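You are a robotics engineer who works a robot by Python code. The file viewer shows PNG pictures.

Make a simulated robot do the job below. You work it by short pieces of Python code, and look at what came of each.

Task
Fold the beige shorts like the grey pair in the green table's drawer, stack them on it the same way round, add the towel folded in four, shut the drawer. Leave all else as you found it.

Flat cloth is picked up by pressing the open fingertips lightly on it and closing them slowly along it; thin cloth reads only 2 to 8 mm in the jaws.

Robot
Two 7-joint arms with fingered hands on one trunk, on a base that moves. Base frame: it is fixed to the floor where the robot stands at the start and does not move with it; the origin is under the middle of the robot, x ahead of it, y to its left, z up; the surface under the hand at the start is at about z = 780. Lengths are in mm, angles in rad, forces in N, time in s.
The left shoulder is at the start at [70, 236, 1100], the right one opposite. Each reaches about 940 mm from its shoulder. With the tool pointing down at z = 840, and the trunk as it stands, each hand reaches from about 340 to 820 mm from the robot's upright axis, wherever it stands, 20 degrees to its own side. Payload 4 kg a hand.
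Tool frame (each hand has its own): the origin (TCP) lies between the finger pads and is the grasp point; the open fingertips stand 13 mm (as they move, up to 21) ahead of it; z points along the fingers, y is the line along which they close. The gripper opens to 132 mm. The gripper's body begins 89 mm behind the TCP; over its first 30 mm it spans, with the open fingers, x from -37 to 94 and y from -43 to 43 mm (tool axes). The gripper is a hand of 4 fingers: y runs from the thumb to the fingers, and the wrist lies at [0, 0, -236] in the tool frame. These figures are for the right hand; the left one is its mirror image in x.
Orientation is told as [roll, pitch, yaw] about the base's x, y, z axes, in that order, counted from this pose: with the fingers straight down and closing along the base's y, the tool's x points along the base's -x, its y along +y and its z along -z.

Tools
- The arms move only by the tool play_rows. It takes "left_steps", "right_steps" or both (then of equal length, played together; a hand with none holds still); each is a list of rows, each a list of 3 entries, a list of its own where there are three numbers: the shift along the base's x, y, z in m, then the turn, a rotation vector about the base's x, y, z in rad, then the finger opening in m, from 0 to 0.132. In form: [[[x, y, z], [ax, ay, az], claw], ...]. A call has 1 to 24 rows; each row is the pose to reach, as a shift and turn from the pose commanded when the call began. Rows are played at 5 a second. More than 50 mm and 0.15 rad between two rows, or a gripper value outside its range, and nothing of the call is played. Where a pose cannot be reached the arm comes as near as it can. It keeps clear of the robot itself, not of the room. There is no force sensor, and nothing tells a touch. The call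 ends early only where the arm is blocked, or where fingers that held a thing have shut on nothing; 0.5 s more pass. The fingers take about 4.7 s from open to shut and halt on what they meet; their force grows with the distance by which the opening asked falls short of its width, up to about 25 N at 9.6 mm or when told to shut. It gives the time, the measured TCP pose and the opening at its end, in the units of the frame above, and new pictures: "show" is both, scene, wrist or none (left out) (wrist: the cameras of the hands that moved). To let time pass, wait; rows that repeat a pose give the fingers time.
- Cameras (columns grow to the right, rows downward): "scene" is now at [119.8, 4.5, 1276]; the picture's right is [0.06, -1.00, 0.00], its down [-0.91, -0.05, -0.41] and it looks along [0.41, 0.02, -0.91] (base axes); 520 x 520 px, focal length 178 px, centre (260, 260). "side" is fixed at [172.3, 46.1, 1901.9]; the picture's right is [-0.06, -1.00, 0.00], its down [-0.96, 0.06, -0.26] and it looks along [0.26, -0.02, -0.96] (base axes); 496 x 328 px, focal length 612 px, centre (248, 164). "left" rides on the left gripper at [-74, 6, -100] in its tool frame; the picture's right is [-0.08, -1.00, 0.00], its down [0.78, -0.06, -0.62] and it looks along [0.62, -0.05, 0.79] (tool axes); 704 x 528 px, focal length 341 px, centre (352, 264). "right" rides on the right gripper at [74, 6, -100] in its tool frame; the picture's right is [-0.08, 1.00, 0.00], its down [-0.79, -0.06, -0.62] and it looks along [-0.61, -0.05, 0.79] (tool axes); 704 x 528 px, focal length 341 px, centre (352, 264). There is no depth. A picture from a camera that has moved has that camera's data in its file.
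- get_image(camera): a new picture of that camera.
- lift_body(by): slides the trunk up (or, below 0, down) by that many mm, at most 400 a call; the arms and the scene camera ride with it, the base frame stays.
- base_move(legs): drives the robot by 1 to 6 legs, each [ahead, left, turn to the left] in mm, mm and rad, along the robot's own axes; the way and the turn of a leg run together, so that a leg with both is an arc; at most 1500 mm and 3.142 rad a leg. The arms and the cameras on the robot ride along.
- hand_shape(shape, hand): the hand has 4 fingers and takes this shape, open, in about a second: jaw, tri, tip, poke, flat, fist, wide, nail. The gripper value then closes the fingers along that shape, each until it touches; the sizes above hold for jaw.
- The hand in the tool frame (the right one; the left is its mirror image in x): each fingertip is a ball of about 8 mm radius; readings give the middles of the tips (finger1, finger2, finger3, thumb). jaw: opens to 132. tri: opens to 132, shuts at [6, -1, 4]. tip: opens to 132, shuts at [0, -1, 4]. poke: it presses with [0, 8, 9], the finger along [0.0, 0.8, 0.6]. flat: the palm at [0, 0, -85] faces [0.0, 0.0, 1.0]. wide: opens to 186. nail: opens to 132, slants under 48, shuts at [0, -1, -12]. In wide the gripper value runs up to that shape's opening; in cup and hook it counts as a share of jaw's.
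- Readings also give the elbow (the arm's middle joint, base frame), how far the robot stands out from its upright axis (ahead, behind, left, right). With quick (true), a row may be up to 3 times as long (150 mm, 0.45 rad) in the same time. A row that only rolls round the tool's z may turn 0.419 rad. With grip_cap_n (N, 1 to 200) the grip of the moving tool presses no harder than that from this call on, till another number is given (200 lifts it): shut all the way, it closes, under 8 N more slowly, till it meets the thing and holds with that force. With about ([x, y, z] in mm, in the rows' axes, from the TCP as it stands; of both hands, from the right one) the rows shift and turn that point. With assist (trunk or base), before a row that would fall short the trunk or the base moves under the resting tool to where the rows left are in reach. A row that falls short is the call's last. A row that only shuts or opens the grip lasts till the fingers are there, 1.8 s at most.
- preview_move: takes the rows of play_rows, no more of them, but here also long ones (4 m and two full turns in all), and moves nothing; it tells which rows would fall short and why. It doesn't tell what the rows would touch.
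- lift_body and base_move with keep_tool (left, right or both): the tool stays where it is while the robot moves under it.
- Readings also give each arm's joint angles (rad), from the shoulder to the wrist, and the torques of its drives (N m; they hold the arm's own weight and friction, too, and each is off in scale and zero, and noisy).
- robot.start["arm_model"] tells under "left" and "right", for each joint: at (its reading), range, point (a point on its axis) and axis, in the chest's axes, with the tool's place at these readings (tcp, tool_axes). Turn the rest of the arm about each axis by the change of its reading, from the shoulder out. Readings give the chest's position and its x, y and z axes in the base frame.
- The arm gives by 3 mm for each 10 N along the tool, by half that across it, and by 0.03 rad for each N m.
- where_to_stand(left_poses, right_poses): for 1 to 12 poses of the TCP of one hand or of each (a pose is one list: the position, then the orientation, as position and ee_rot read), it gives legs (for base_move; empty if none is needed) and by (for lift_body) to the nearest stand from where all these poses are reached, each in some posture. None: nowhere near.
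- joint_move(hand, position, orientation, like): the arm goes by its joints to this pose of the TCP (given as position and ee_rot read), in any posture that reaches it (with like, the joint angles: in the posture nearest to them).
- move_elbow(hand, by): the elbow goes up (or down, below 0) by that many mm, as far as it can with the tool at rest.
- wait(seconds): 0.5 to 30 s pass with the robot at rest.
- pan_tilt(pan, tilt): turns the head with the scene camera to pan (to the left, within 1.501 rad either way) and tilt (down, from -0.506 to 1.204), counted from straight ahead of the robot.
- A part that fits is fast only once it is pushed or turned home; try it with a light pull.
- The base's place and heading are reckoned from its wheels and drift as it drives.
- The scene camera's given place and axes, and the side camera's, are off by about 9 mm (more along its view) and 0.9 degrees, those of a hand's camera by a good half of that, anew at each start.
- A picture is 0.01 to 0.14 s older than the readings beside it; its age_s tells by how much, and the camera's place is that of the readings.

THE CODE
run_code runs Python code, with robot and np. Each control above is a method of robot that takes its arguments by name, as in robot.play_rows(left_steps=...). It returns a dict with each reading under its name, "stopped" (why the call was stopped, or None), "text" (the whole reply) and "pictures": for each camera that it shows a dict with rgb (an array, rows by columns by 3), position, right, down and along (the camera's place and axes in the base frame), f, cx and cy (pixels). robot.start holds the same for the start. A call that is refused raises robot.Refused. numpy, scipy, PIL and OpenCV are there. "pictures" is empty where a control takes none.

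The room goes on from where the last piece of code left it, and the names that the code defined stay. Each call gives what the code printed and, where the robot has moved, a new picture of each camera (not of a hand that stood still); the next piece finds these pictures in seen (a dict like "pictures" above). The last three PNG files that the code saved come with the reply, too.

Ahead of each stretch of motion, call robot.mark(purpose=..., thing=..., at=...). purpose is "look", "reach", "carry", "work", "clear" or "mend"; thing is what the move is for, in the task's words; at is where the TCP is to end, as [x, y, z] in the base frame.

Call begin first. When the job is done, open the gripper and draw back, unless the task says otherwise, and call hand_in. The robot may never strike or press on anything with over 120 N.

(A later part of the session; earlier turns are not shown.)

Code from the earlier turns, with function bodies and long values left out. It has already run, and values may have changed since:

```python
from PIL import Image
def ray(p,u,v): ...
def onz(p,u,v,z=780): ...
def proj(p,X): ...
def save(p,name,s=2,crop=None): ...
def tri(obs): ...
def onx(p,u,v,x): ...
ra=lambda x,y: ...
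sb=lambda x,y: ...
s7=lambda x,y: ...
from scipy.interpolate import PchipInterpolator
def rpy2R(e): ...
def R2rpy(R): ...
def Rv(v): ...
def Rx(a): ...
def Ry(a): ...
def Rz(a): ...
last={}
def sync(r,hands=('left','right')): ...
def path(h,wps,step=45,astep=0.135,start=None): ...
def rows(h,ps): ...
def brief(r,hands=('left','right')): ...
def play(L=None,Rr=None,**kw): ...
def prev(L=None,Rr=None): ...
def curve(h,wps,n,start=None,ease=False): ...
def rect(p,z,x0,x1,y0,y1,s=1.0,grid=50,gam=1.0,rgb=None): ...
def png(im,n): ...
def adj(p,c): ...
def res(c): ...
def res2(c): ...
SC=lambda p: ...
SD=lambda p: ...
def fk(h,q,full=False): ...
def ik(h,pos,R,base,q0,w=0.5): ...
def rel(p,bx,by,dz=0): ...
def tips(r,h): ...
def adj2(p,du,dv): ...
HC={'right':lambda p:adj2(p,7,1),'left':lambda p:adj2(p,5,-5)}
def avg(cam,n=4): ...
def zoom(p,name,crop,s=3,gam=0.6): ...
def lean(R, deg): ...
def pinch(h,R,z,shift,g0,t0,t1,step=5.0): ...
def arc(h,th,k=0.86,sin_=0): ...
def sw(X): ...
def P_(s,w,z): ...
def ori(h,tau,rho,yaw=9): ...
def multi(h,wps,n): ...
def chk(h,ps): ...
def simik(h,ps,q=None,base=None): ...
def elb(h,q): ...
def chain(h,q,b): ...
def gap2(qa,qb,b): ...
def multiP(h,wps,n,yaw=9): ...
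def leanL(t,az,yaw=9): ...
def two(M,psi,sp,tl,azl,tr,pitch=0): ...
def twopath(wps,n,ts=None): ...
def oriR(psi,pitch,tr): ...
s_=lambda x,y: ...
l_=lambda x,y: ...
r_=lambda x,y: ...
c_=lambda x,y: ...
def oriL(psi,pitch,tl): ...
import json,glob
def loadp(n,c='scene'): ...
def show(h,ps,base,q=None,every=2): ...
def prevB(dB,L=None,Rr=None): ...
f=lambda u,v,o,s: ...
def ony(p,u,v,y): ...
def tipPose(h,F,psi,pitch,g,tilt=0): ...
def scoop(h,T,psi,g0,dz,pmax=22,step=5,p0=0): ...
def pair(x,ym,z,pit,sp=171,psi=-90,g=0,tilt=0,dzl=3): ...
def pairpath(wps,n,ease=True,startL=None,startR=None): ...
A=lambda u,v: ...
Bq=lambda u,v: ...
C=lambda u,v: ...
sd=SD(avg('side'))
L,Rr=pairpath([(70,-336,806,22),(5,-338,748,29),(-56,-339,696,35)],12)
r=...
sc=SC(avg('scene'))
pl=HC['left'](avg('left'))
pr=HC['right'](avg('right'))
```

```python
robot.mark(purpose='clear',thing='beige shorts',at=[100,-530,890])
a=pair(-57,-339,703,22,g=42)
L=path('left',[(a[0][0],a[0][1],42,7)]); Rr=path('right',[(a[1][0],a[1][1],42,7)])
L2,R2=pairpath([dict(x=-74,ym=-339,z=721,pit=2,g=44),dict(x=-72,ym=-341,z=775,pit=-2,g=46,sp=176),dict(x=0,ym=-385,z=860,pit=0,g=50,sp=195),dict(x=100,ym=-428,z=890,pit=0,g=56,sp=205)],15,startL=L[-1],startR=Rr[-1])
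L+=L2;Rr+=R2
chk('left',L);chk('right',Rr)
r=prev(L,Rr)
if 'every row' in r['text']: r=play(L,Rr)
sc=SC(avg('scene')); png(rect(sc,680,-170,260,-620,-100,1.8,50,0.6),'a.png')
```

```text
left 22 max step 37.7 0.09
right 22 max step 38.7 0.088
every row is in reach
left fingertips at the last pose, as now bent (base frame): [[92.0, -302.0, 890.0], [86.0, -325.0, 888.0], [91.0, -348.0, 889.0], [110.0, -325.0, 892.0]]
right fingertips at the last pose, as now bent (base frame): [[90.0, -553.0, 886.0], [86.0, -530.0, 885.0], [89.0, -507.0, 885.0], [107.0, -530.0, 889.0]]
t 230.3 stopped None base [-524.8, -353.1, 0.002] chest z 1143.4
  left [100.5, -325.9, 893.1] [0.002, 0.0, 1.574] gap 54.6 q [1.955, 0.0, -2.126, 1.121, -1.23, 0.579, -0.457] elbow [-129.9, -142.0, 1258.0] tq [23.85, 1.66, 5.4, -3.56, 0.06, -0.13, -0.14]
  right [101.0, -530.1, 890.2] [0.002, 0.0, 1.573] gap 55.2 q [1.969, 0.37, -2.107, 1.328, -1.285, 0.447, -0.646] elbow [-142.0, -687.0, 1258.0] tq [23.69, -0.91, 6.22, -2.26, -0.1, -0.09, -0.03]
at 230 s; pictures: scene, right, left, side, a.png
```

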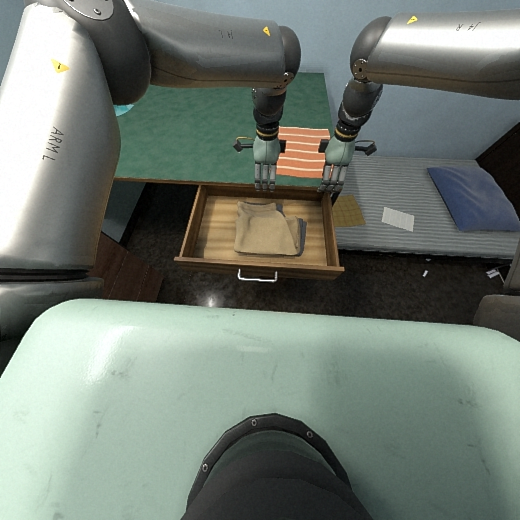

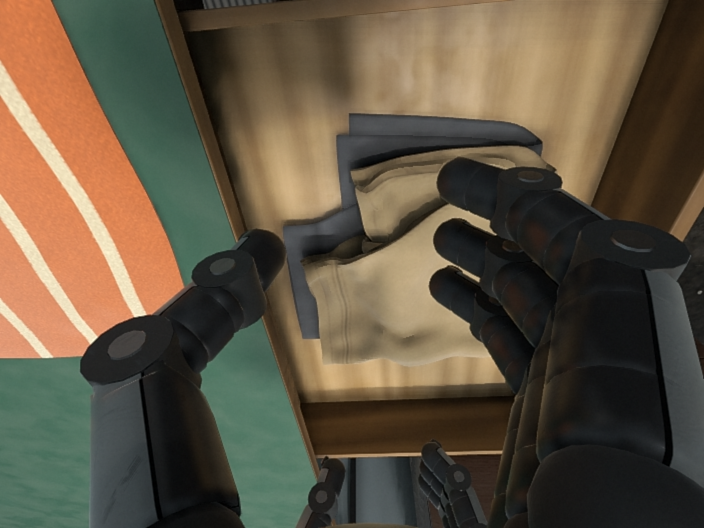

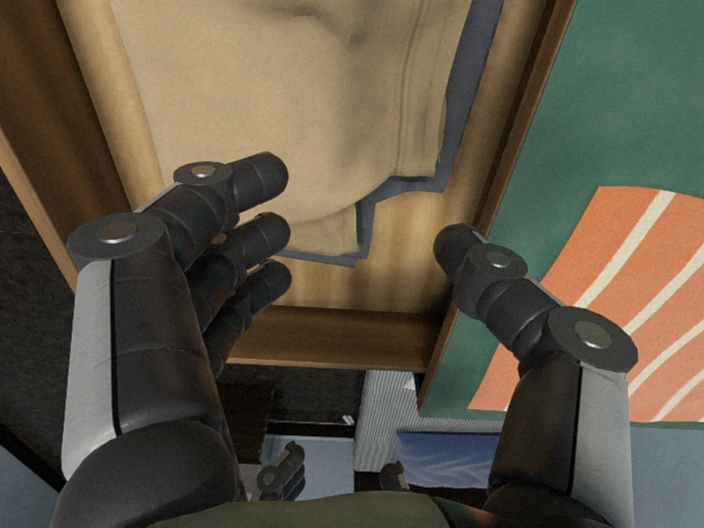

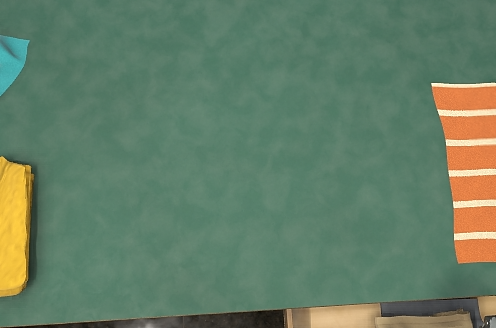

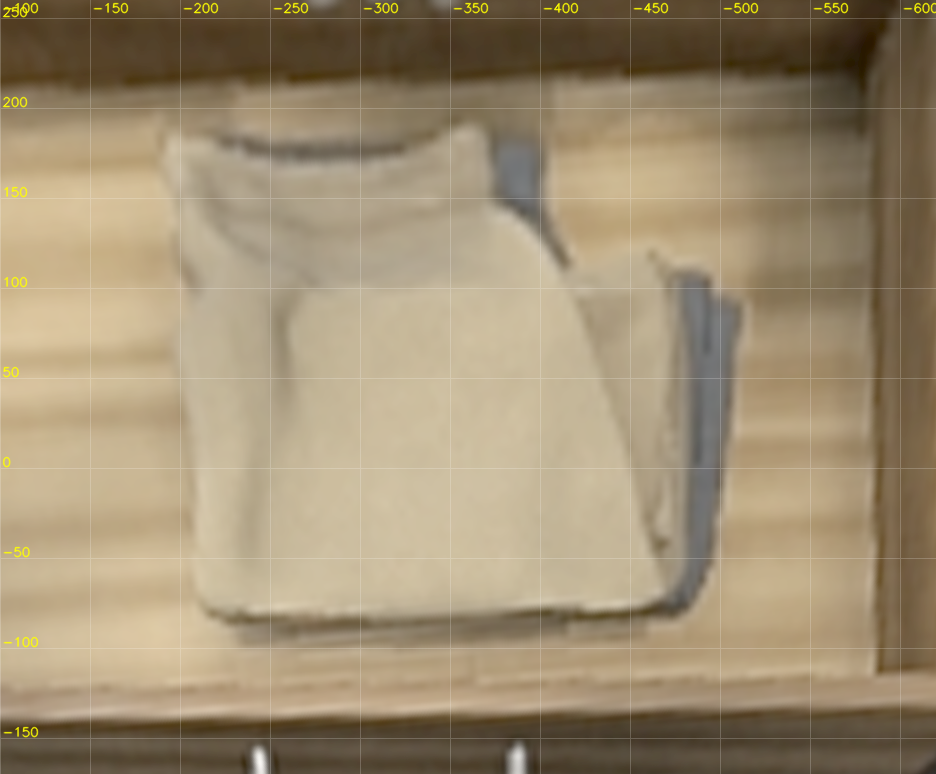

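```python
def pairP(wps,n,ease=True,ts=None):
    """wps rows: x,y,z,pitch,spacing,psi,gap,tiltL,tiltR ; first row = start"""
    A=np.array(wps,float)
    if ts is None:
        d=[max(np.linalg.norm(b[:3]-a[:3])/45,(abs(b[5]-a[5])+abs(b[3]-a[3]))/7.5,0.3) for a,b in zip(A[:-1],A[1:])]; ts=np.r_[0,np.cumsum(d)]/sum(d)
    fI=PchipInterpolator(ts,A); s=np.linspace(0,1,n+1)[1:]
    if ease: s=0.5*s+0.25*(1-np.cos(np.pi*s))
    L=[];Rr=[]
    for t in np.clip(s,0,1):
        x,y,z,pit,sp,psi,g,tl,tr=fI(t); d=np.array([np.cos(np.radians(psi)),np.sin(np.radians(psi)),0]); M=np.array([x,y,z])
        L.append((M-d*sp/2+[0,0,3],oriL(psi,pit,tl),g)); Rr.append((M+d*sp/2,oriR(psi,pit,tr),g))
    return L,Rr
dB=np.array([325,-47,0])
sh=lambda ps:[(p-dB,R,g) for p,R,g in ps]
for name,psi1,y0,y1,pit in [('ccw, toward right',0,-290,-440,28),('ccw, toward left',0,-470,-320,-28),('cw toward left',-180,-470,-320,28),('cw toward right',-180,-290,-440,-28)]:
    L,Rr=pairP([(425,-475,890,0,205,-90,56,0,0),(430,-477,792,0,205,-90,0,0,0),(425,-470,975,0,205,-90,0,0,0),(376,y0,975,0,205,psi1,0,5,5),(376,y1,808,pit,205,psi1,0,5,5)],20,ease=False)
    print(name); r=prev(sh(L),sh(Rr))
```

```text
ccw, toward right
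left hand would fall short: row 18, 20 (row 18: the arm would meet the other arm; short by 8.0 mm and 0.017 rad; no clear posture reaches the last pose from here; it does with the base -71.0 mm ahead and -71.0 to the left; it does with the tool turned by [-0.192, -0.157, -0.105] rad about the base axes; with assist the robot looks for a place from which the rows are in reach)
right hand would fall short: row 12, 13, 14, 15, 16, 17, 18 (row 12: joint 3 at its end (1 is at the shoulder); short by 44.0 mm and 0.227 rad; another posture of the arm reaches the last pose; with assist the robot looks for a place from which the rows are in reach)
left fingertips at the last pose, as now bent (base frame): [[-74.0, -420.0, 787.0], [-51.0, -421.0, 790.0], [-28.0, -423.0, 791.0], [-51.0, -358.0, 825.0]]
right fingertips at the last pose, as now bent (base frame): [[176.0, -420.0, 786.0], [153.0, -422.0, 787.0], [130.0, -422.0, 789.0], [154.0, -358.0, 822.0]]
ccw, toward left
right hand would fall short: row 13, 14, 15, 16, 17, 18, 19, 20 (row 13: joint 3 at its end (1 is at the shoulder); short by 13.0 mm and 0.157 rad; no clear posture reaches the last pose from here; it does with the base 212.0 mm ahead and 212.0 to the left; with assist the robot looks for a place from which the rows are in reach)
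left fingertips at the last pose, as now bent (base frame): [[-74.0, -307.0, 820.0], [-51.0, -306.0, 823.0], [-28.0, -306.0, 825.0], [-51.0, -242.0, 790.0]]
right fingertips at the last pose, as now bent (base frame): [[176.0, -307.0, 818.0], [153.0, -307.0, 821.0], [130.0, -305.0, 822.0], [154.0, -242.0, 787.0]]
cw toward left
left hand would fall short: row 11, 12, 13, 14, 15, 16, 17, 18 (row 11: joint 3 at its end (1 is at the shoulder); short by 11.0 mm and 0.122 rad; another posture of the arm reaches the last pose; with assist the robot looks for a place from which the rows are in reach)
right hand would fall short: row 18, 20 (row 18: the arm would meet the other arm; short by 39.0 mm and 0.087 rad; no clear posture reaches the last pose from here; it does with the base 71.0 mm ahead and 71.0 to the left; it does with the tool turned by [0.192, 0.175, -0.07] rad about the base axes; with assist the robot looks for a place from which the rows are in reach)
left fingertips at the last pose, as now bent (base frame): [[176.0, -245.0, 787.0], [153.0, -244.0, 790.0], [130.0, -242.0, 791.0], [153.0, -307.0, 825.0]]
right fingertips at the last pose, as now bent (base frame): [[-74.0, -245.0, 786.0], [-51.0, -243.0, 787.0], [-28.0, -243.0, 789.0], [-51.0, -307.0, 822.0]]
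cw toward right
left hand would fall short: row 13, 14, 15, 16, 17, 18, 19, 20 (row 13: joint 3 at its end (1 is at the shoulder); short by 5.0 mm and 0.209 rad; no clear posture reaches the last pose from here; it does with the base 141.0 mm ahead and -141.0 to the left; it does with the tool turned by [-0.367, -0.349, -0.14] rad about the base axes; with assist the robot looks for a place from which the rows are in reach)
right hand would fall short: row 14, 15, 16 (row 14: the arm would meet the other arm; short by 10.0 mm and 0.052 rad; another posture of the arm reaches the last pose; with assist the robot looks for a place from which the rows are in reach)
left fingertips at the last pose, as now bent (base frame): [[176.0, -358.0, 820.0], [153.0, -359.0, 823.0], [130.0, -359.0, 825.0], [153.0, -423.0, 790.0]]
right fingertips at the last pose, as now bent (base frame): [[-74.0, -359.0, 818.0], [-51.0, -359.0, 821.0], [-28.0, -361.0, 822.0], [-51.0, -424.0, 787.0]]
at 230 s; pictures: scene, side
```

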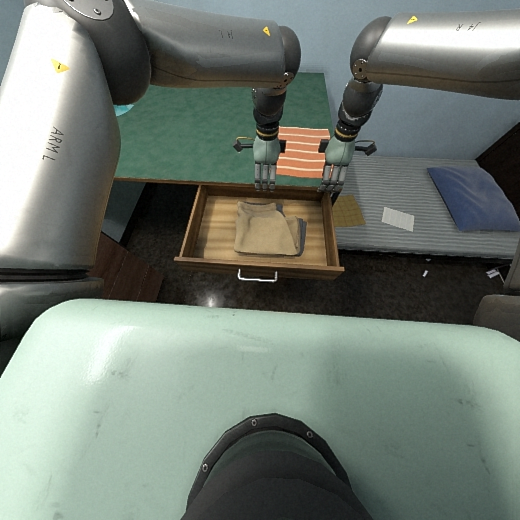

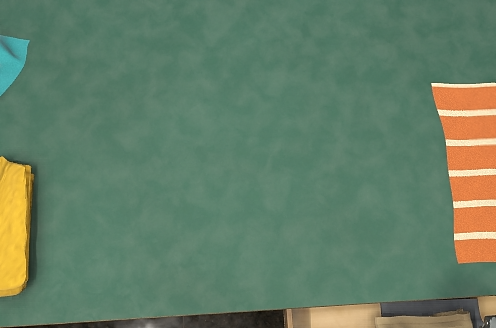

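```python
def U(a): return np.array([np.cos(np.radians(a)),np.sin(np.radians(a))])
for bx,by in ((-185,-410),(-185,-380)):
  dB=np.array([bx+524.8,by+353.1,0])
  for psi1 in (-45,-50):
    Cc=np.array([388,-455.]); e=Cc+63*U(psi1-90); s=e-150*U(psi1-90)
    L,Rr=pairP([(100+dB[0],-428+dB[1],890,0,205,-90,56,0,0),(430,-477,792,0,205,-90,0,0,0),(430,-460,950,12,205,-80,0,0,0),(*s,945,22,205,psi1,0,0,0),(*e,805,30,205,psi1,0,0,0),(*(e+20*U(psi1-90)),860,10,205,psi1,40,0,0)],17,ease=False)
    m=Cc+139*U(psi1+180)
    L2,R2=pairP([(*(e+20*U(psi1-90)),860,10,205,psi1,40,0,0),(*m,870,0,160,psi1-70,50,5,5),(*m,795,0,126,psi1-90,50,8,8)],14,ease=False)
    print(bx,by,psi1,e.round(),s.round(),m.round()); r=prev(sh(L+L2[1::2]),sh(Rr+R2[1::2]))
```

```text
-185 -410 -45 [ 343. -500.] [ 450. -393.] [ 290. -357.]
every row is in reach
left fingertips at the last pose, as now bent (base frame): [[-15.0, -215.0, 789.0], [-31.0, -231.0, 793.0], [-47.0, -246.0, 796.0], [20.0, -281.0, 794.0]]
right fingertips at the last pose, as now bent (base frame): [[-135.0, -335.0, 787.0], [-119.0, -318.0, 790.0], [-102.0, -303.0, 793.0], [-68.0, -370.0, 791.0]]
-185 -410 -50 [ 340. -495.] [ 455. -399.] [ 299. -349.]
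every row is in reach
left fingertips at the last pose, as now bent (base frame): [[2.0, -210.0, 789.0], [-16.0, -224.0, 793.0], [-34.0, -238.0, 796.0], [31.0, -279.0, 794.0]]
right fingertips at the last pose, as now bent (base frame): [[-128.0, -319.0, 787.0], [-112.0, -304.0, 790.0], [-94.0, -290.0, 793.0], [-65.0, -360.0, 791.0]]
-185 -380 -45 [ 343. -500.] [ 450. -393.] [ 290. -357.]
every row is in reach
left fingertips at the last pose, as now bent (base frame): [[-15.0, -245.0, 789.0], [-31.0, -261.0, 793.0], [-47.0, -276.0, 796.0], [20.0, -311.0, 794.0]]
right fingertips at the last pose, as now bent (base frame): [[-135.0, -365.0, 787.0], [-119.0, -348.0, 790.0], [-102.0, -333.0, 793.0], [-68.0, -400.0, 791.0]]
-185 -380 -50 [ 340. -495.] [ 455. -399.] [ 299. -349.]
every row is in reach
left fingertips at the last pose, as now bent (base frame): [[2.0, -240.0, 789.0], [-16.0, -254.0, 793.0], [-34.0, -268.0, 796.0], [31.0, -309.0, 794.0]]
right fingertips at the last pose, as now bent (base frame): [[-128.0, -349.0, 787.0], [-112.0, -334.0, 790.0], [-94.0, -320.0, 793.0], [-65.0, -390.0, 791.0]]
at 230 s; pictures: scene, side
```

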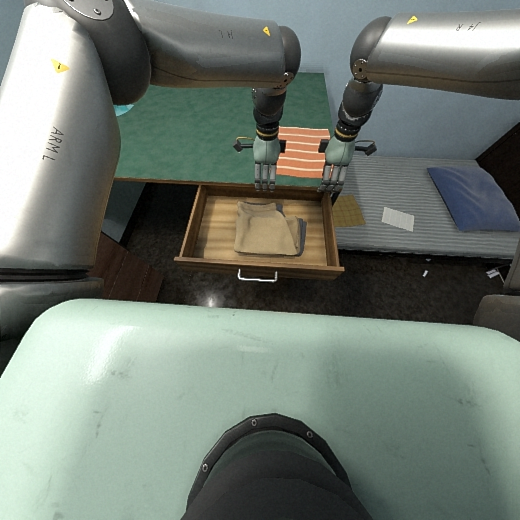

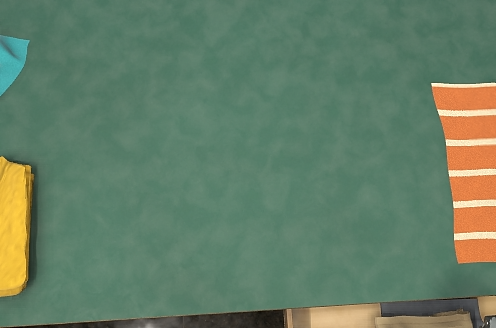

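```python
robot.mark(purpose='reach',thing='towel',at=[430,-580,792])
r=robot.base_move(legs=[[335,-47,0]]); sync(r); brief(r)
sc=SC(avg('scene')); pl=HC['left'](avg('left')); pr=HC['right'](avg('right')); sd=SD(avg('side'))
png(np.hstack([rect(sc,781,200,660,-670,-290,1.7,50,0.8),rect(pr,780,200,660,-670,-290,1.7,50,0.8)]),'a.png')
png(np.hstack([rect(sd,781,200,660,-670,-290,1.7,50,0.8),rect(pl,784,200,660,-670,-290,1.7,50,0.8)]),'b.png')
```

```text
t 233.3 stopped None base [-209.0, -400.6, 0.006] chest z 1143.2
  left [423.9, -374.5, 892.5] [0.002, 0.0, 1.573] gap 54.9 q [1.953, -0.002, -2.126, 1.119, -1.23, 0.579, -0.459] elbow [193.0, -190.1, 1258.1] tq [24.28, 1.61, 5.58, -3.74, -0.01, -0.17, -0.12]
  right [424.1, -578.5, 889.2] [0.003, 0.0, 1.573] gap 55.2 q [1.967, 0.37, -2.107, 1.33, -1.283, 0.445, -0.644] elbow [181.0, -734.8, 1258.1] tq [24.65, 0.05, 6.41, -1.9, -0.1, -0.19, -0.03]
at 233 s; pictures: scene, right, left, side, a.png, b.png
```

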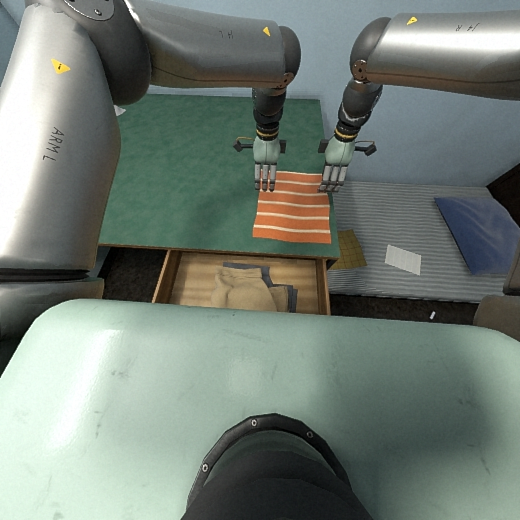

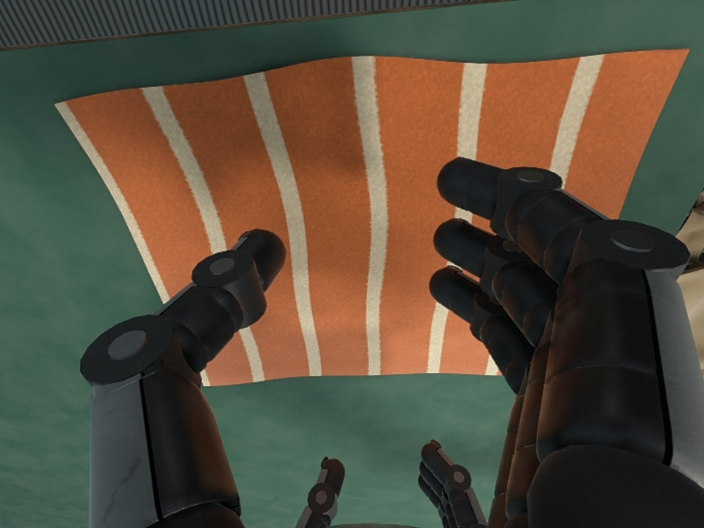

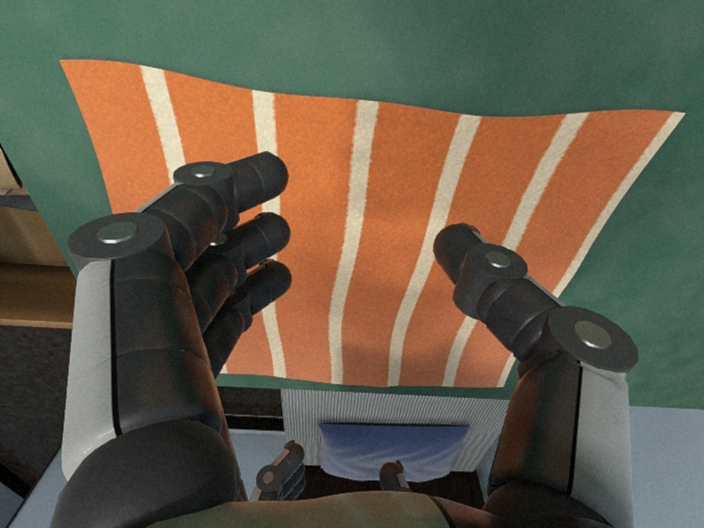

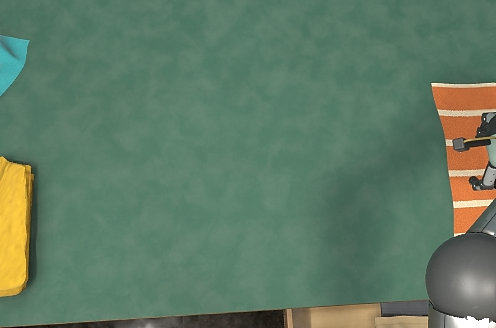

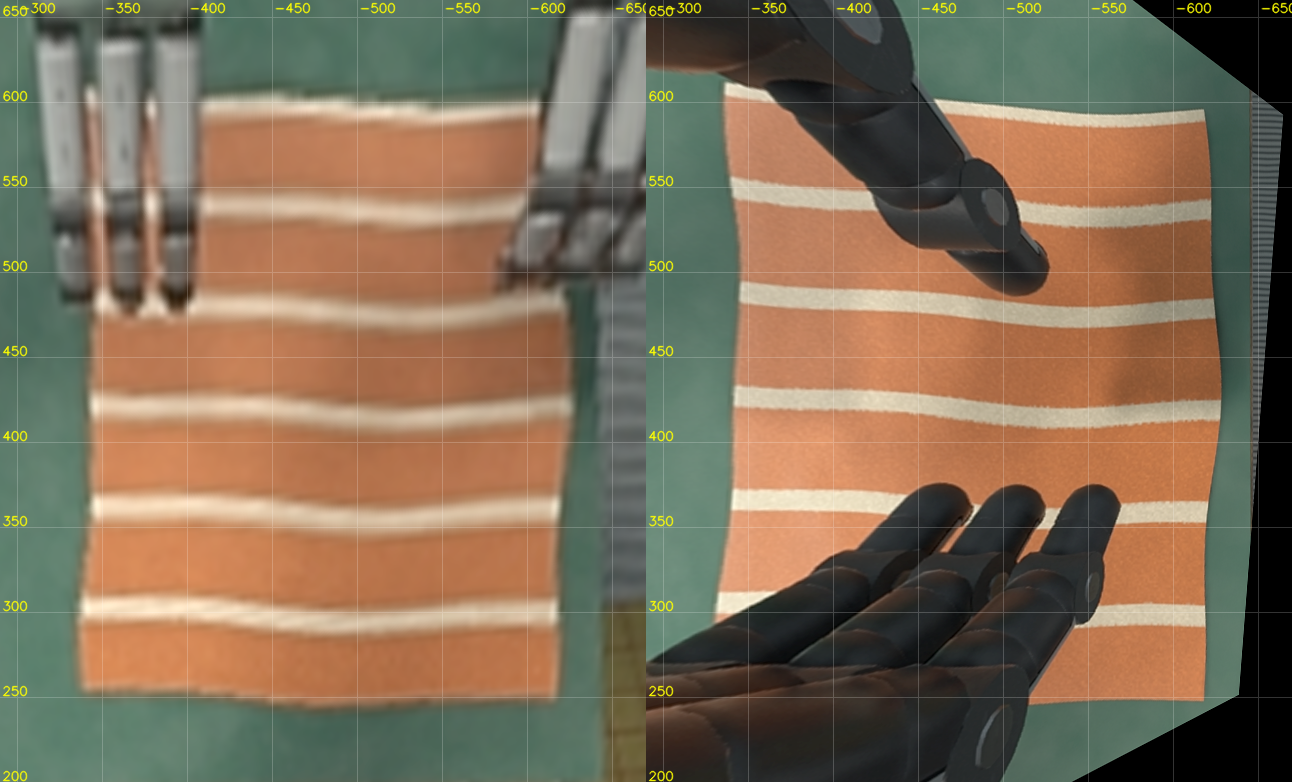

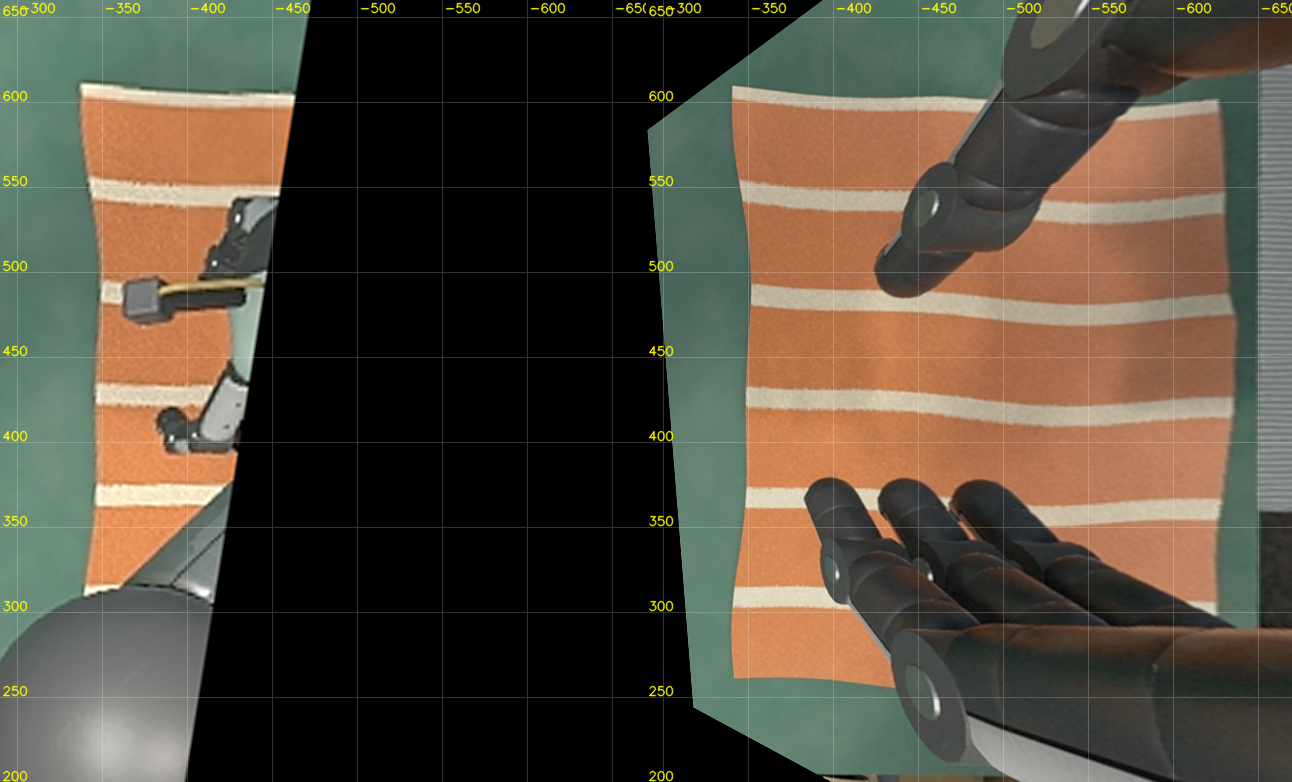

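```python
print(r['text'][:1500])
r2=robot.get_image(camera='side'); print(r2.get('robot x, y, heading'))
fs=sorted(glob.glob('pics/*_side.png')); 
ims=[np.array(Image.open(x).convert('RGB'))[285:328,270:496] for x in (fs[-8],fs[-1])]
save(np.vstack(ims),'a.png',5)
for nm,p,z,pts in [('L',pl,785,[(60,60),(685,112),(368,99)]),('R',pr,781.5,[(689,49),(54,104),(363,56)])]:
    print(nm,[onz(p,u,v,z).round(1).tolist() for u,v in pts])
```

```text
t: 233.3
left_position: [423.9, -374.5, 892.5]
left_ee_rot: [0.002, 0.0, 1.573]
left_finger_gap: 54.9
left_shape: jaw
left_fingertips: [[-23.0, 35.1, 5.5], [0.5, 34.5, 4.9], [23.3, 36.0, 6.2], [0.1, -37.2, 4.1]]
left_joint angles: [1.953, -0.002, -2.126, 1.119, -1.23, 0.579, -0.459]
left_joint torques: [24.28, 1.61, 5.58, -3.74, -0.01, -0.17, -0.12]
left_elbow: [193.0, -190.1, 1258.1]
right_position: [424.1, -578.5, 889.2]
right_ee_rot: [0.003, 0.0, 1.573]
right_finger_gap: 55.2
right_shape: jaw
right_fingertips: [[22.8, 34.6, 5.9], [0.0, 36.3, 5.0], [-23.1, 34.9, 5.4], [0.1, -37.2, 3.7]]
right_joint angles: [1.967, 0.37, -2.107, 1.33, -1.283, 0.445, -0.644]
right_joint torques: [24.65, 0.05, 6.41, -1.9, -0.1, -0.19, -0.03]
right_elbow: [181.0, -734.8, 1258.1]
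trunk travel left (down, up): [-623.0, 317.0]
robot x, y, heading: [-209.0, -400.6, 0.006]
stands out: [700.0, 290.0, 300.0, 420.0]
chest position: [-198.7, -401.1, 1143.2]
chest axes: [[1.0, 0.0035, -0.0052], [-0.0035, 1.0, 0.0008], [0.0052, -0.0008, 1.0]]
head pan, tilt: [0.059, 1.141]
None
L [[262.5, -341.6, 785.0], [608.5, -340.1, 785.0], [426.6, -347.7, 785.0]]
R [[249.3, -617.8, 781.5], [594.5, -617.9, 781.5], [418.7, -627.8, 781.5]]
at 233 s; pictures: a.png
```

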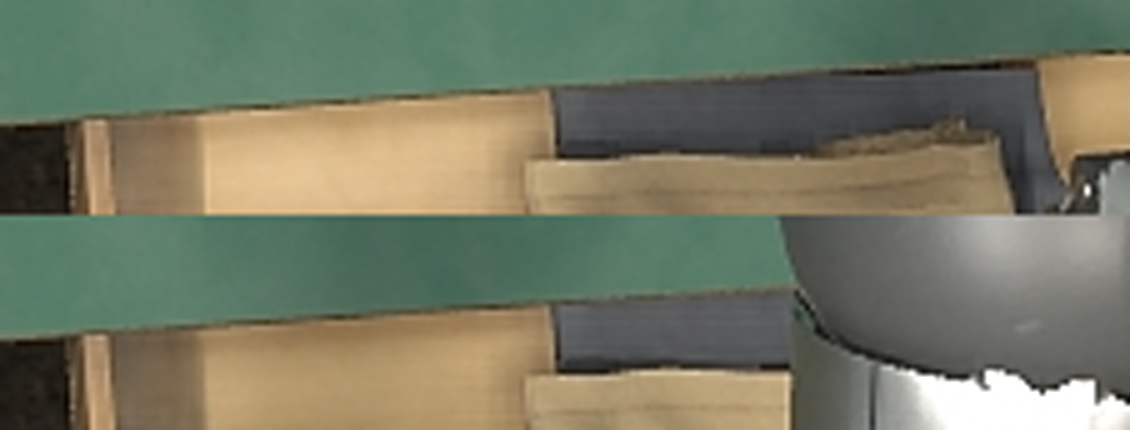

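```python
robot.mark(purpose='reach',thing='towel',at=[419,-590,791])
psiT=-92
L=curve('left',[((429,-384,830),oriL(psiT,-1,0),52),((429.5,-385,795),oriL(psiT,-1,0),52)],7,ease=True)
Rr=curve('right',[((420,-588,827),oriR(psiT,-1,0),52),((419,-590,791),oriR(psiT,-1,0),52)],7,ease=True)
tq0={h:np.array(last[h+'_joint torques']) for h in ('left','right')}
r=play(L,Rr)
def tips(r):
    for h in ('left','right'):
        R=rpy2R(r[h+'_ee_rot']); print(h,np.round(np.array(r[h+'_position'])+np.array(r[h+'_fingertips'])@R.T,1).tolist(),r[h+'_fingertips'])
tips(r)
```

```text
t 235.2 stopped None base [-209.0, -400.7, 0.006] chest z 1143.6
  left [429.7, -385.4, 798.8] [0.011, -0.003, 1.538] gap 52.5 q [1.777, -0.072, -2.19, 0.998, -1.131, 0.511, -0.49] elbow [206.0, -213.1, 1196.9] tq [19.66, -0.74, 3.42, -2.33, 0.21, 0.14, -0.24]
  right [417.5, -590.1, 792.0] [0.016, -0.002, 1.534] gap 52.8 q [1.794, 0.394, -2.128, 1.314, -1.171, 0.326, -0.606] elbow [193.2, -743.0, 1200.9] tq [23.65, -1.04, 6.05, -1.42, 0.1, 0.04, -0.09]
left [[395.2, -361.0, 795.0], [395.2, -384.8, 794.3], [394.1, -407.7, 793.9], [464.4, -386.7, 795.2]] [[-23.2, 35.2, 4.3], [0.5, 34.5, 4.9], [23.5, 34.8, 5.2], [0.2, -34.8, 3.2]]
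right [[382.0, -611.6, 786.6], [382.8, -587.8, 788.1], [385.3, -565.2, 787.8], [453.1, -591.2, 786.9]] [[22.8, 34.6, 5.9], [-1.0, 34.7, 4.5], [-23.7, 33.0, 4.8], [-0.2, -35.7, 4.5]]
at 235 s; pictures: scene, right, left, side
```

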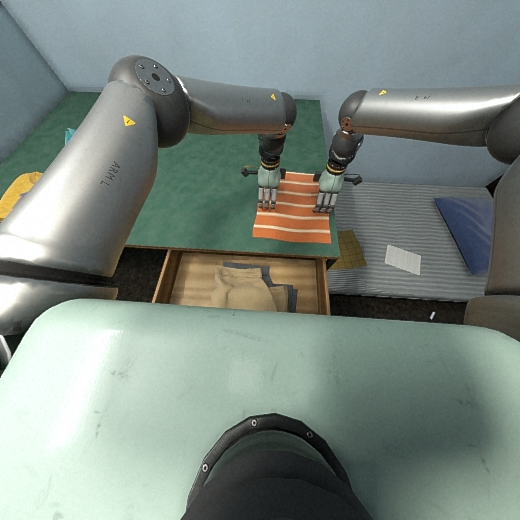

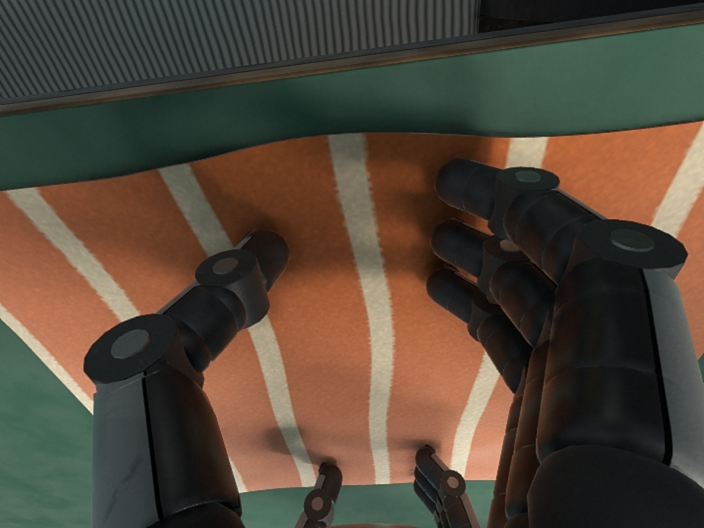

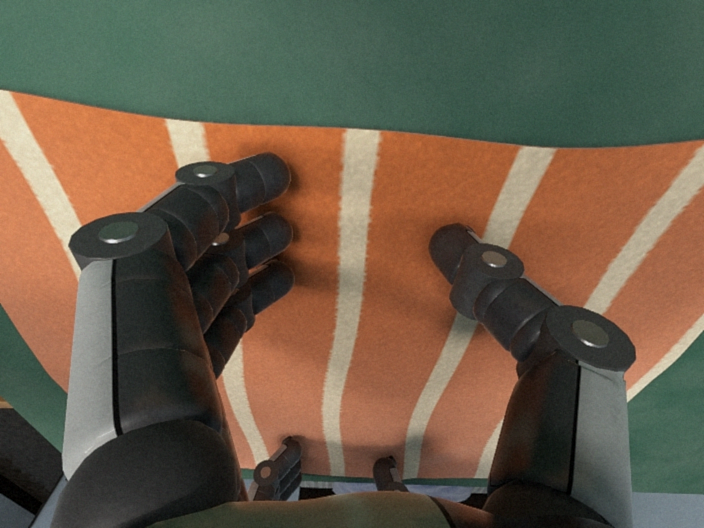

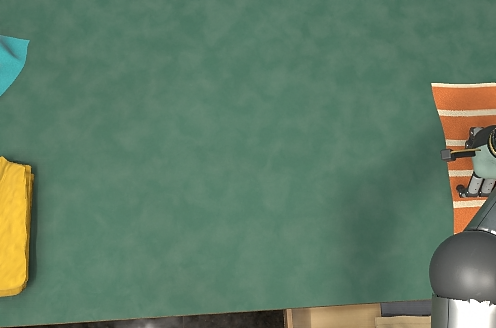

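```python
pr2=HC['right'](avg('right')); pl2=HC['left'](avg('left'))
for a,b in [((363,56),(348,134)),((474,63),(529,138)),((254,74),(174,166)),((152,87),(20,189)),((591,55),(717,120))][:4]:
    print('R',tri([(pr,*a),(pr2,*b)]))
for a,b in [((368,100),(362,129)),((262,91),(184,120)),((469,115),(539,147))]:
    print('L',tri([(pl,*a),(pl2,*b)]))
zoom(pr2,'a.png',(200,130,560,330),3.5,0.6)
zoom(pl2,'b.png',(220,400,460,500),5,0.6)
```

```text
R (array([ 418.1, -626.4,  770.9]), [array([1. , 0.3]), array([-1.6, -0.3])])
R (array([ 359.2, -620.4,  780.7]), [array([ 1.4, -1.2]), array([-2.4,  1.8])])
R (array([ 479.9, -623.5,  775.1]), [array([-0.5, -0.7]), array([1.1, 0.9])])
R (array([ 539. , -621.8,  775.7]), [array([-0.9, -1.1]), array([1.8, 1.4])])
L (array([ 428. , -353.7,  761.4]), [array([0.4, 0.2]), array([-0.7, -0.3])])
L (array([ 364.3, -350.9,  771.7]), [array([-0.2, -0.8]), array([0.6, 1.2])])
L (array([ 484.8, -349.6,  788.6]), [array([ 1.2, -1.9]), array([-2.3,  3.2])])
at 235 s; pictures: a.png, b.png
```

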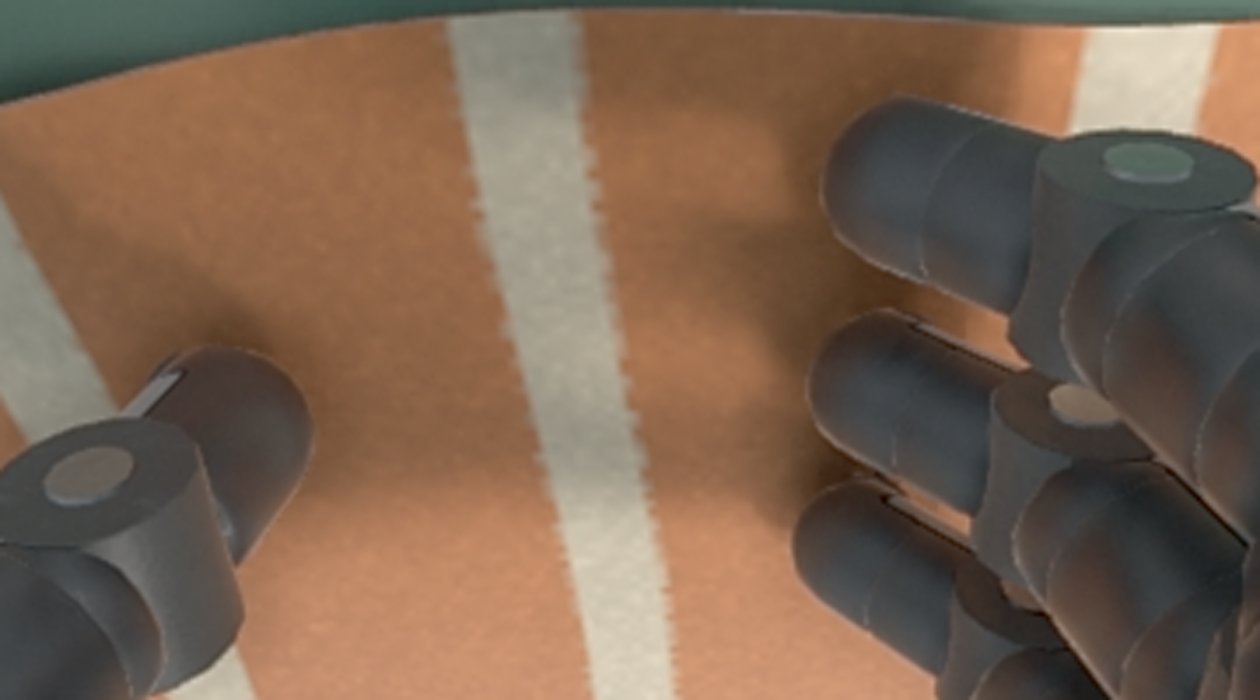

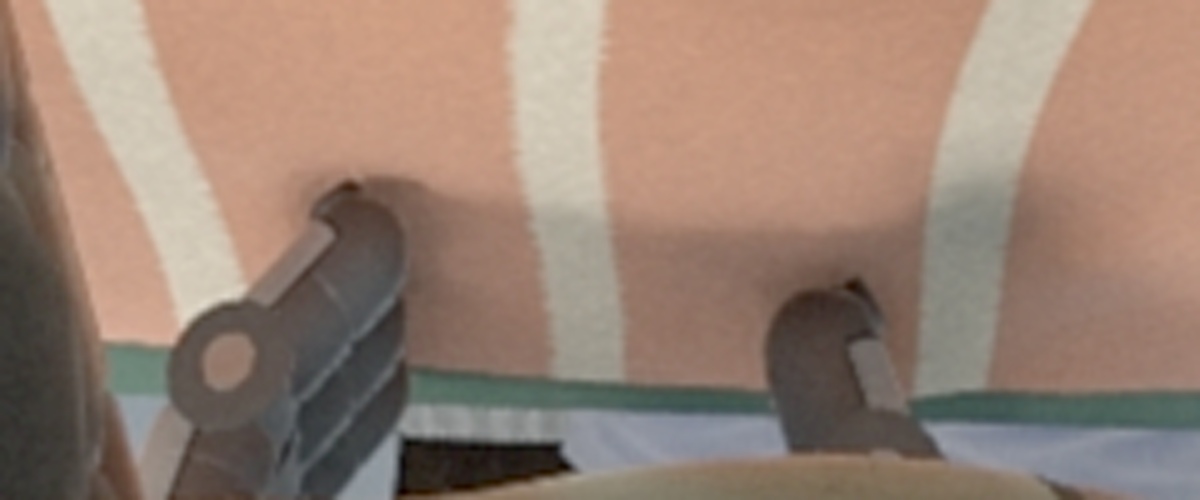

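```python
def toppinch(h,p,psi,g0,p0=-1,p1=-4,tilt=0):
    out=[]; gs=list(np.arange(g0,11.9,-5))
    for g,f_ in [(g,g) for g in gs]+[(0,7),(0,2),(0,0),(0,0)]:
        s=(g0-f_)/g0
        out.append((np.array(p,float),(oriL if h=='left' else oriR)(psi,p0+(p1-p0)*s**1.5,tilt),g))
    return out
L=toppinch('left',(429.5,-385,795.5),psiT,52); Rr=toppinch('right',(419.5,-590,788.5),psiT,52)
r=play(L,Rr); tips(r)
```

```text
t 238.3 stopped None base [-209.0, -400.7, 0.006] chest z 1143.5
  left [429.5, -385.9, 798.4] [0.07, 0.005, 1.536] gap 5.4 q [1.758, -0.124, -2.239, 0.881, -1.157, 0.632, -0.555] elbow [204.1, -230.0, 1187.9] tq [20.99, 0.69, 2.12, -2.98, -0.57, -0.34, -0.18]
  right [419.4, -589.5, 791.0] [0.066, -0.004, 1.536] gap 4.2 q [1.782, 0.351, -2.143, 1.225, -1.197, 0.403, -0.656] elbow [198.1, -728.9, 1197.2] tq [21.72, -0.33, 4.19, -1.31, -0.45, -0.18, -0.04]
left [[431.1, -363.3, 798.3], [415.9, -385.9, 794.1], [426.8, -408.4, 797.8], [429.5, -384.8, 801.7]] [[-22.6, -0.8, -0.1], [0.5, 13.3, 5.2], [22.6, 1.9, 0.8], [-1.1, 0.3, -3.3]]
right [[419.8, -612.4, 790.9], [405.8, -589.4, 786.9], [416.9, -566.6, 789.4], [420.7, -589.3, 793.5]] [[22.9, -1.2, -0.1], [0.4, 13.3, 5.0], [-22.8, 3.2, 1.9], [-0.3, -1.1, -2.6]]
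at 238 s; pictures: scene, right, left, side
```

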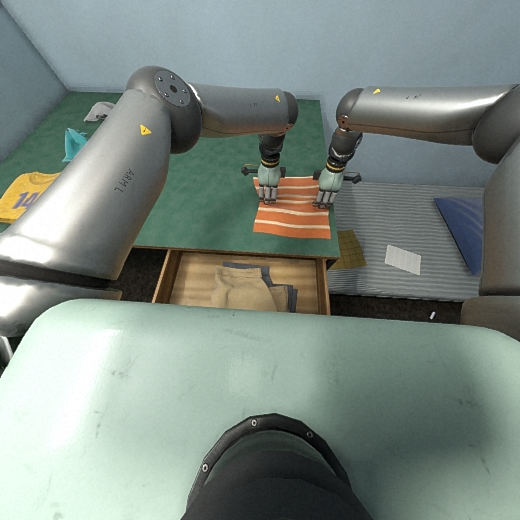

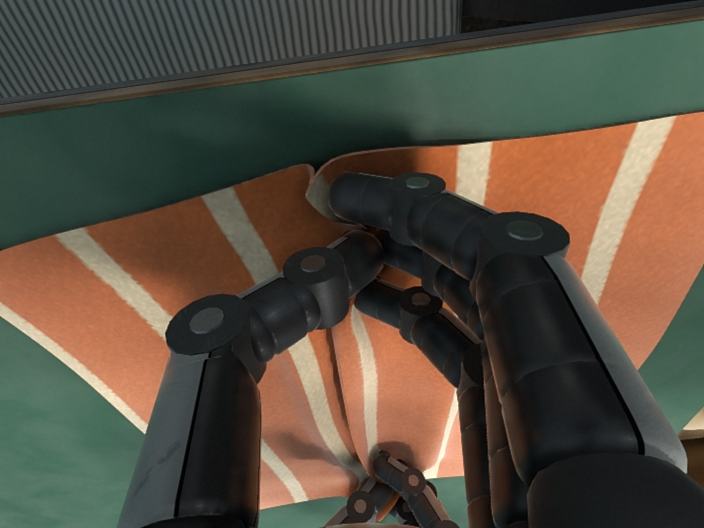

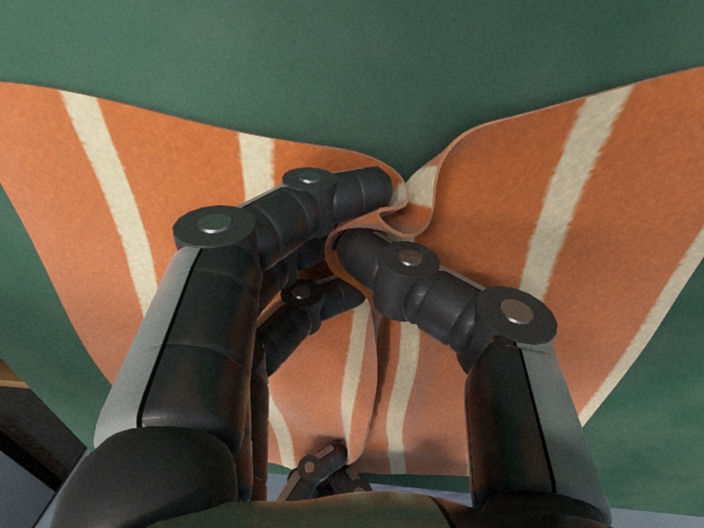

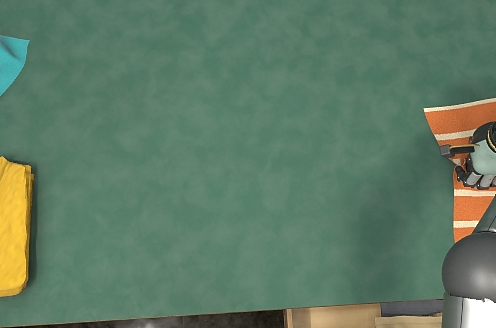

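```python
sc=SC(avg('scene')); sd=SD(avg('side')); pl=HC['left'](avg('left')); pr=HC['right'](avg('right'))
png(np.hstack([rect(sc,781,200,660,-670,-290,1.7,25,0.8),rect(sd,781,200,660,-670,-290,1.7,25,0.8)]),'a.png')
png(np.hstack([rect(pl,786,300,560,-560,-320,2.7,25,0.8),rect(pr,780,300,560,-660,-420,2.7,25,0.8)]),'b.png')
```

```text
at 238 s; pictures: a.png, b.png
```

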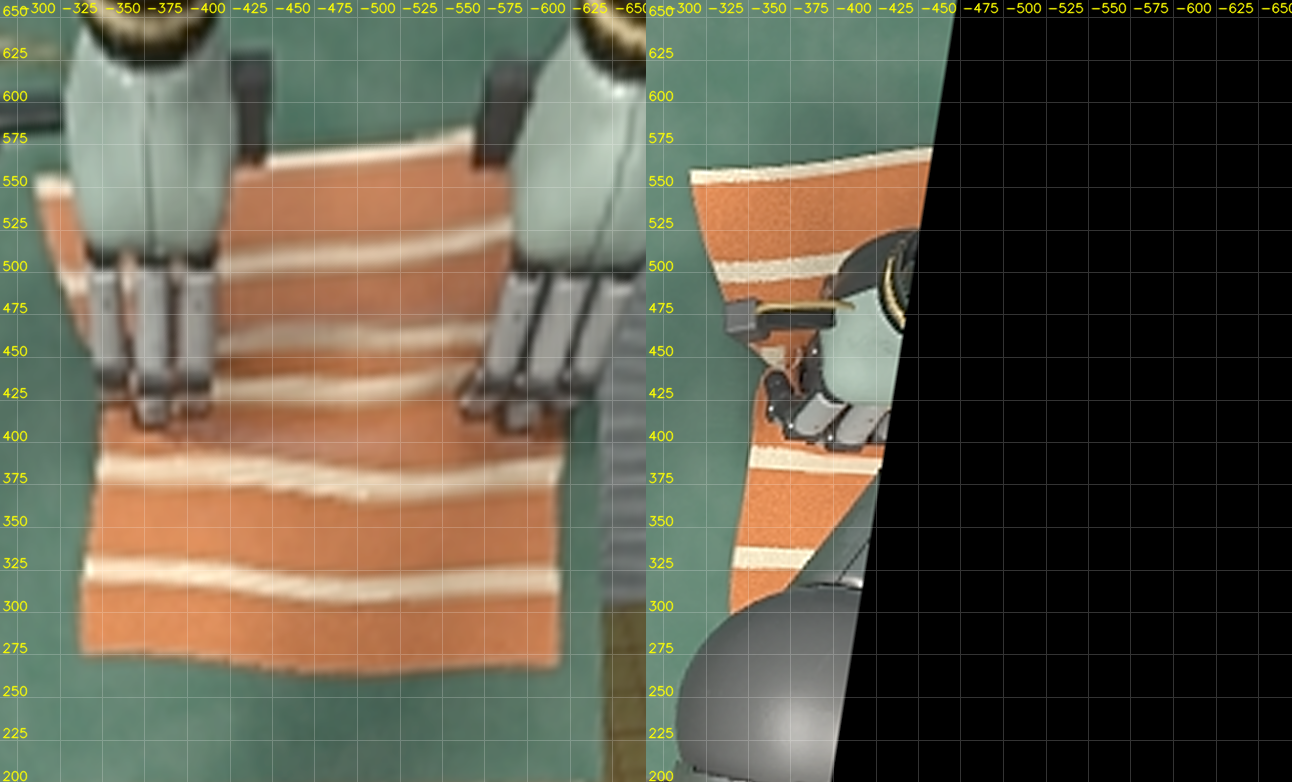

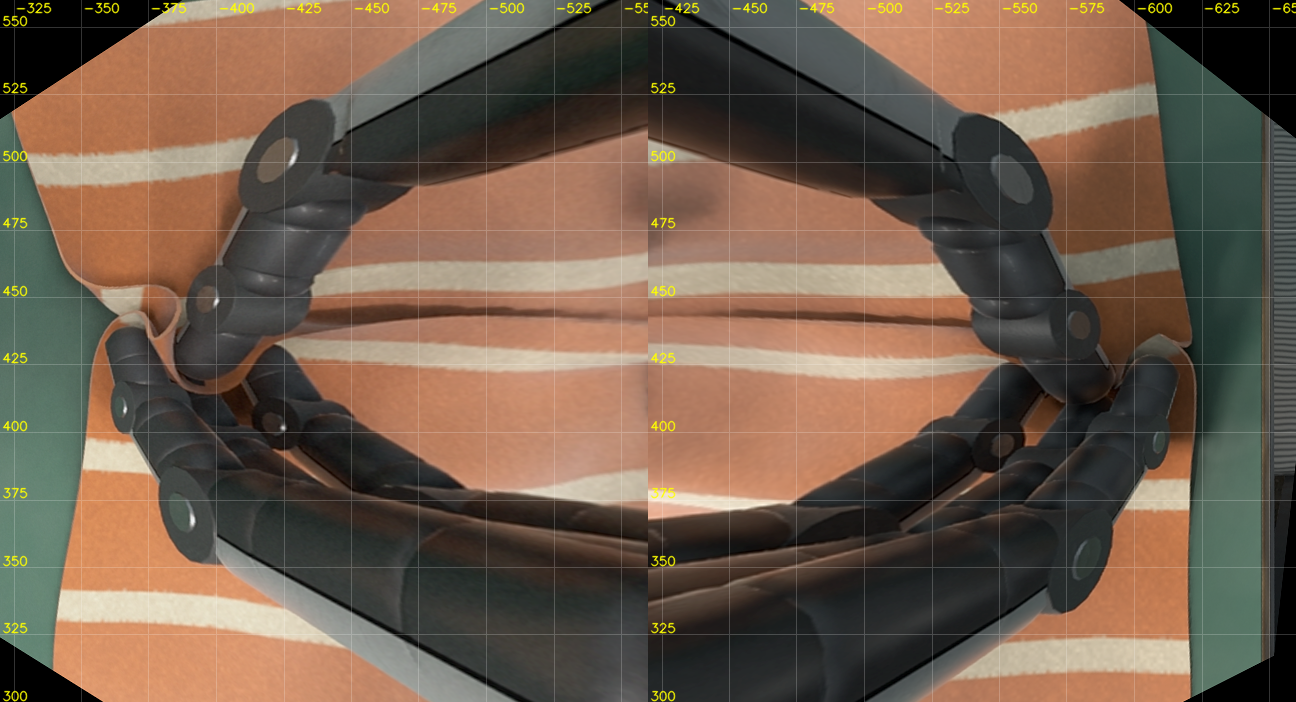

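```python
robot.mark(purpose='mend',thing='towel',at=[419,-590,789])
Ra=oriR(psiT,-5,0)
Rr=path('right',[((421,-590,796),oriR(psiT,-3,0),12,2),((426,-590,797),oriR(psiT,-3,0),25,4),((426.5,-590,788),Ra,25,3)])
Rr+=[(np.array([x,-590,z]),oriR(psiT,p,0),g) for x,z,p,g in [(426.5,788,-5,25),(424.5,788,-5.5,20),(422.5,787.7,-6,16),(420.5,787.5,-6.5,12),(419,787.3,-7,0),(419,787,-7,0),(419,787,-7,0),(419,787,-7,0)]]
r=play(None,Rr); tips(r)
sc=SC(avg('scene')); pr=HC['right'](avg('right'))
png(np.hstack([rect(sc,781,200,660,-670,-290,1.7,25,0.8),rect(pr,780,200,660,-670,-290,1.7,25,0.8)]),'a.png')
```

```text
t 242.2 stopped None base [-209.0, -400.7, 0.006] chest z 1143.5
  right [419.2, -589.6, 789.6] [0.117, 0.0, 1.536] gap 6.0 q [1.766, 0.302, -2.166, 1.133, -1.234, 0.476, -0.709] elbow [203.2, -712.9, 1193.0] tq [21.7, -0.88, 3.99, -0.74, -0.48, 0.28, -0.08]
left [[434.8, -362.0, 799.3], [413.9, -384.9, 793.3], [431.7, -408.8, 798.0], [428.6, -385.4, 801.2]] [[-23.5, -4.1, -0.4], [0.0, 15.5, 7.1], [23.3, -2.7, 1.2], [0.1, 1.4, -1.8]]
right [[418.3, -612.4, 788.5], [407.0, -589.4, 785.7], [416.6, -566.7, 788.1], [423.2, -589.6, 790.4]] [[22.8, 0.0, 1.1], [0.2, 11.7, 5.3], [-22.8, 3.2, 1.9], [-0.1, -3.9, -1.3]]
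at 242 s; pictures: scene, left, side, a.png
```

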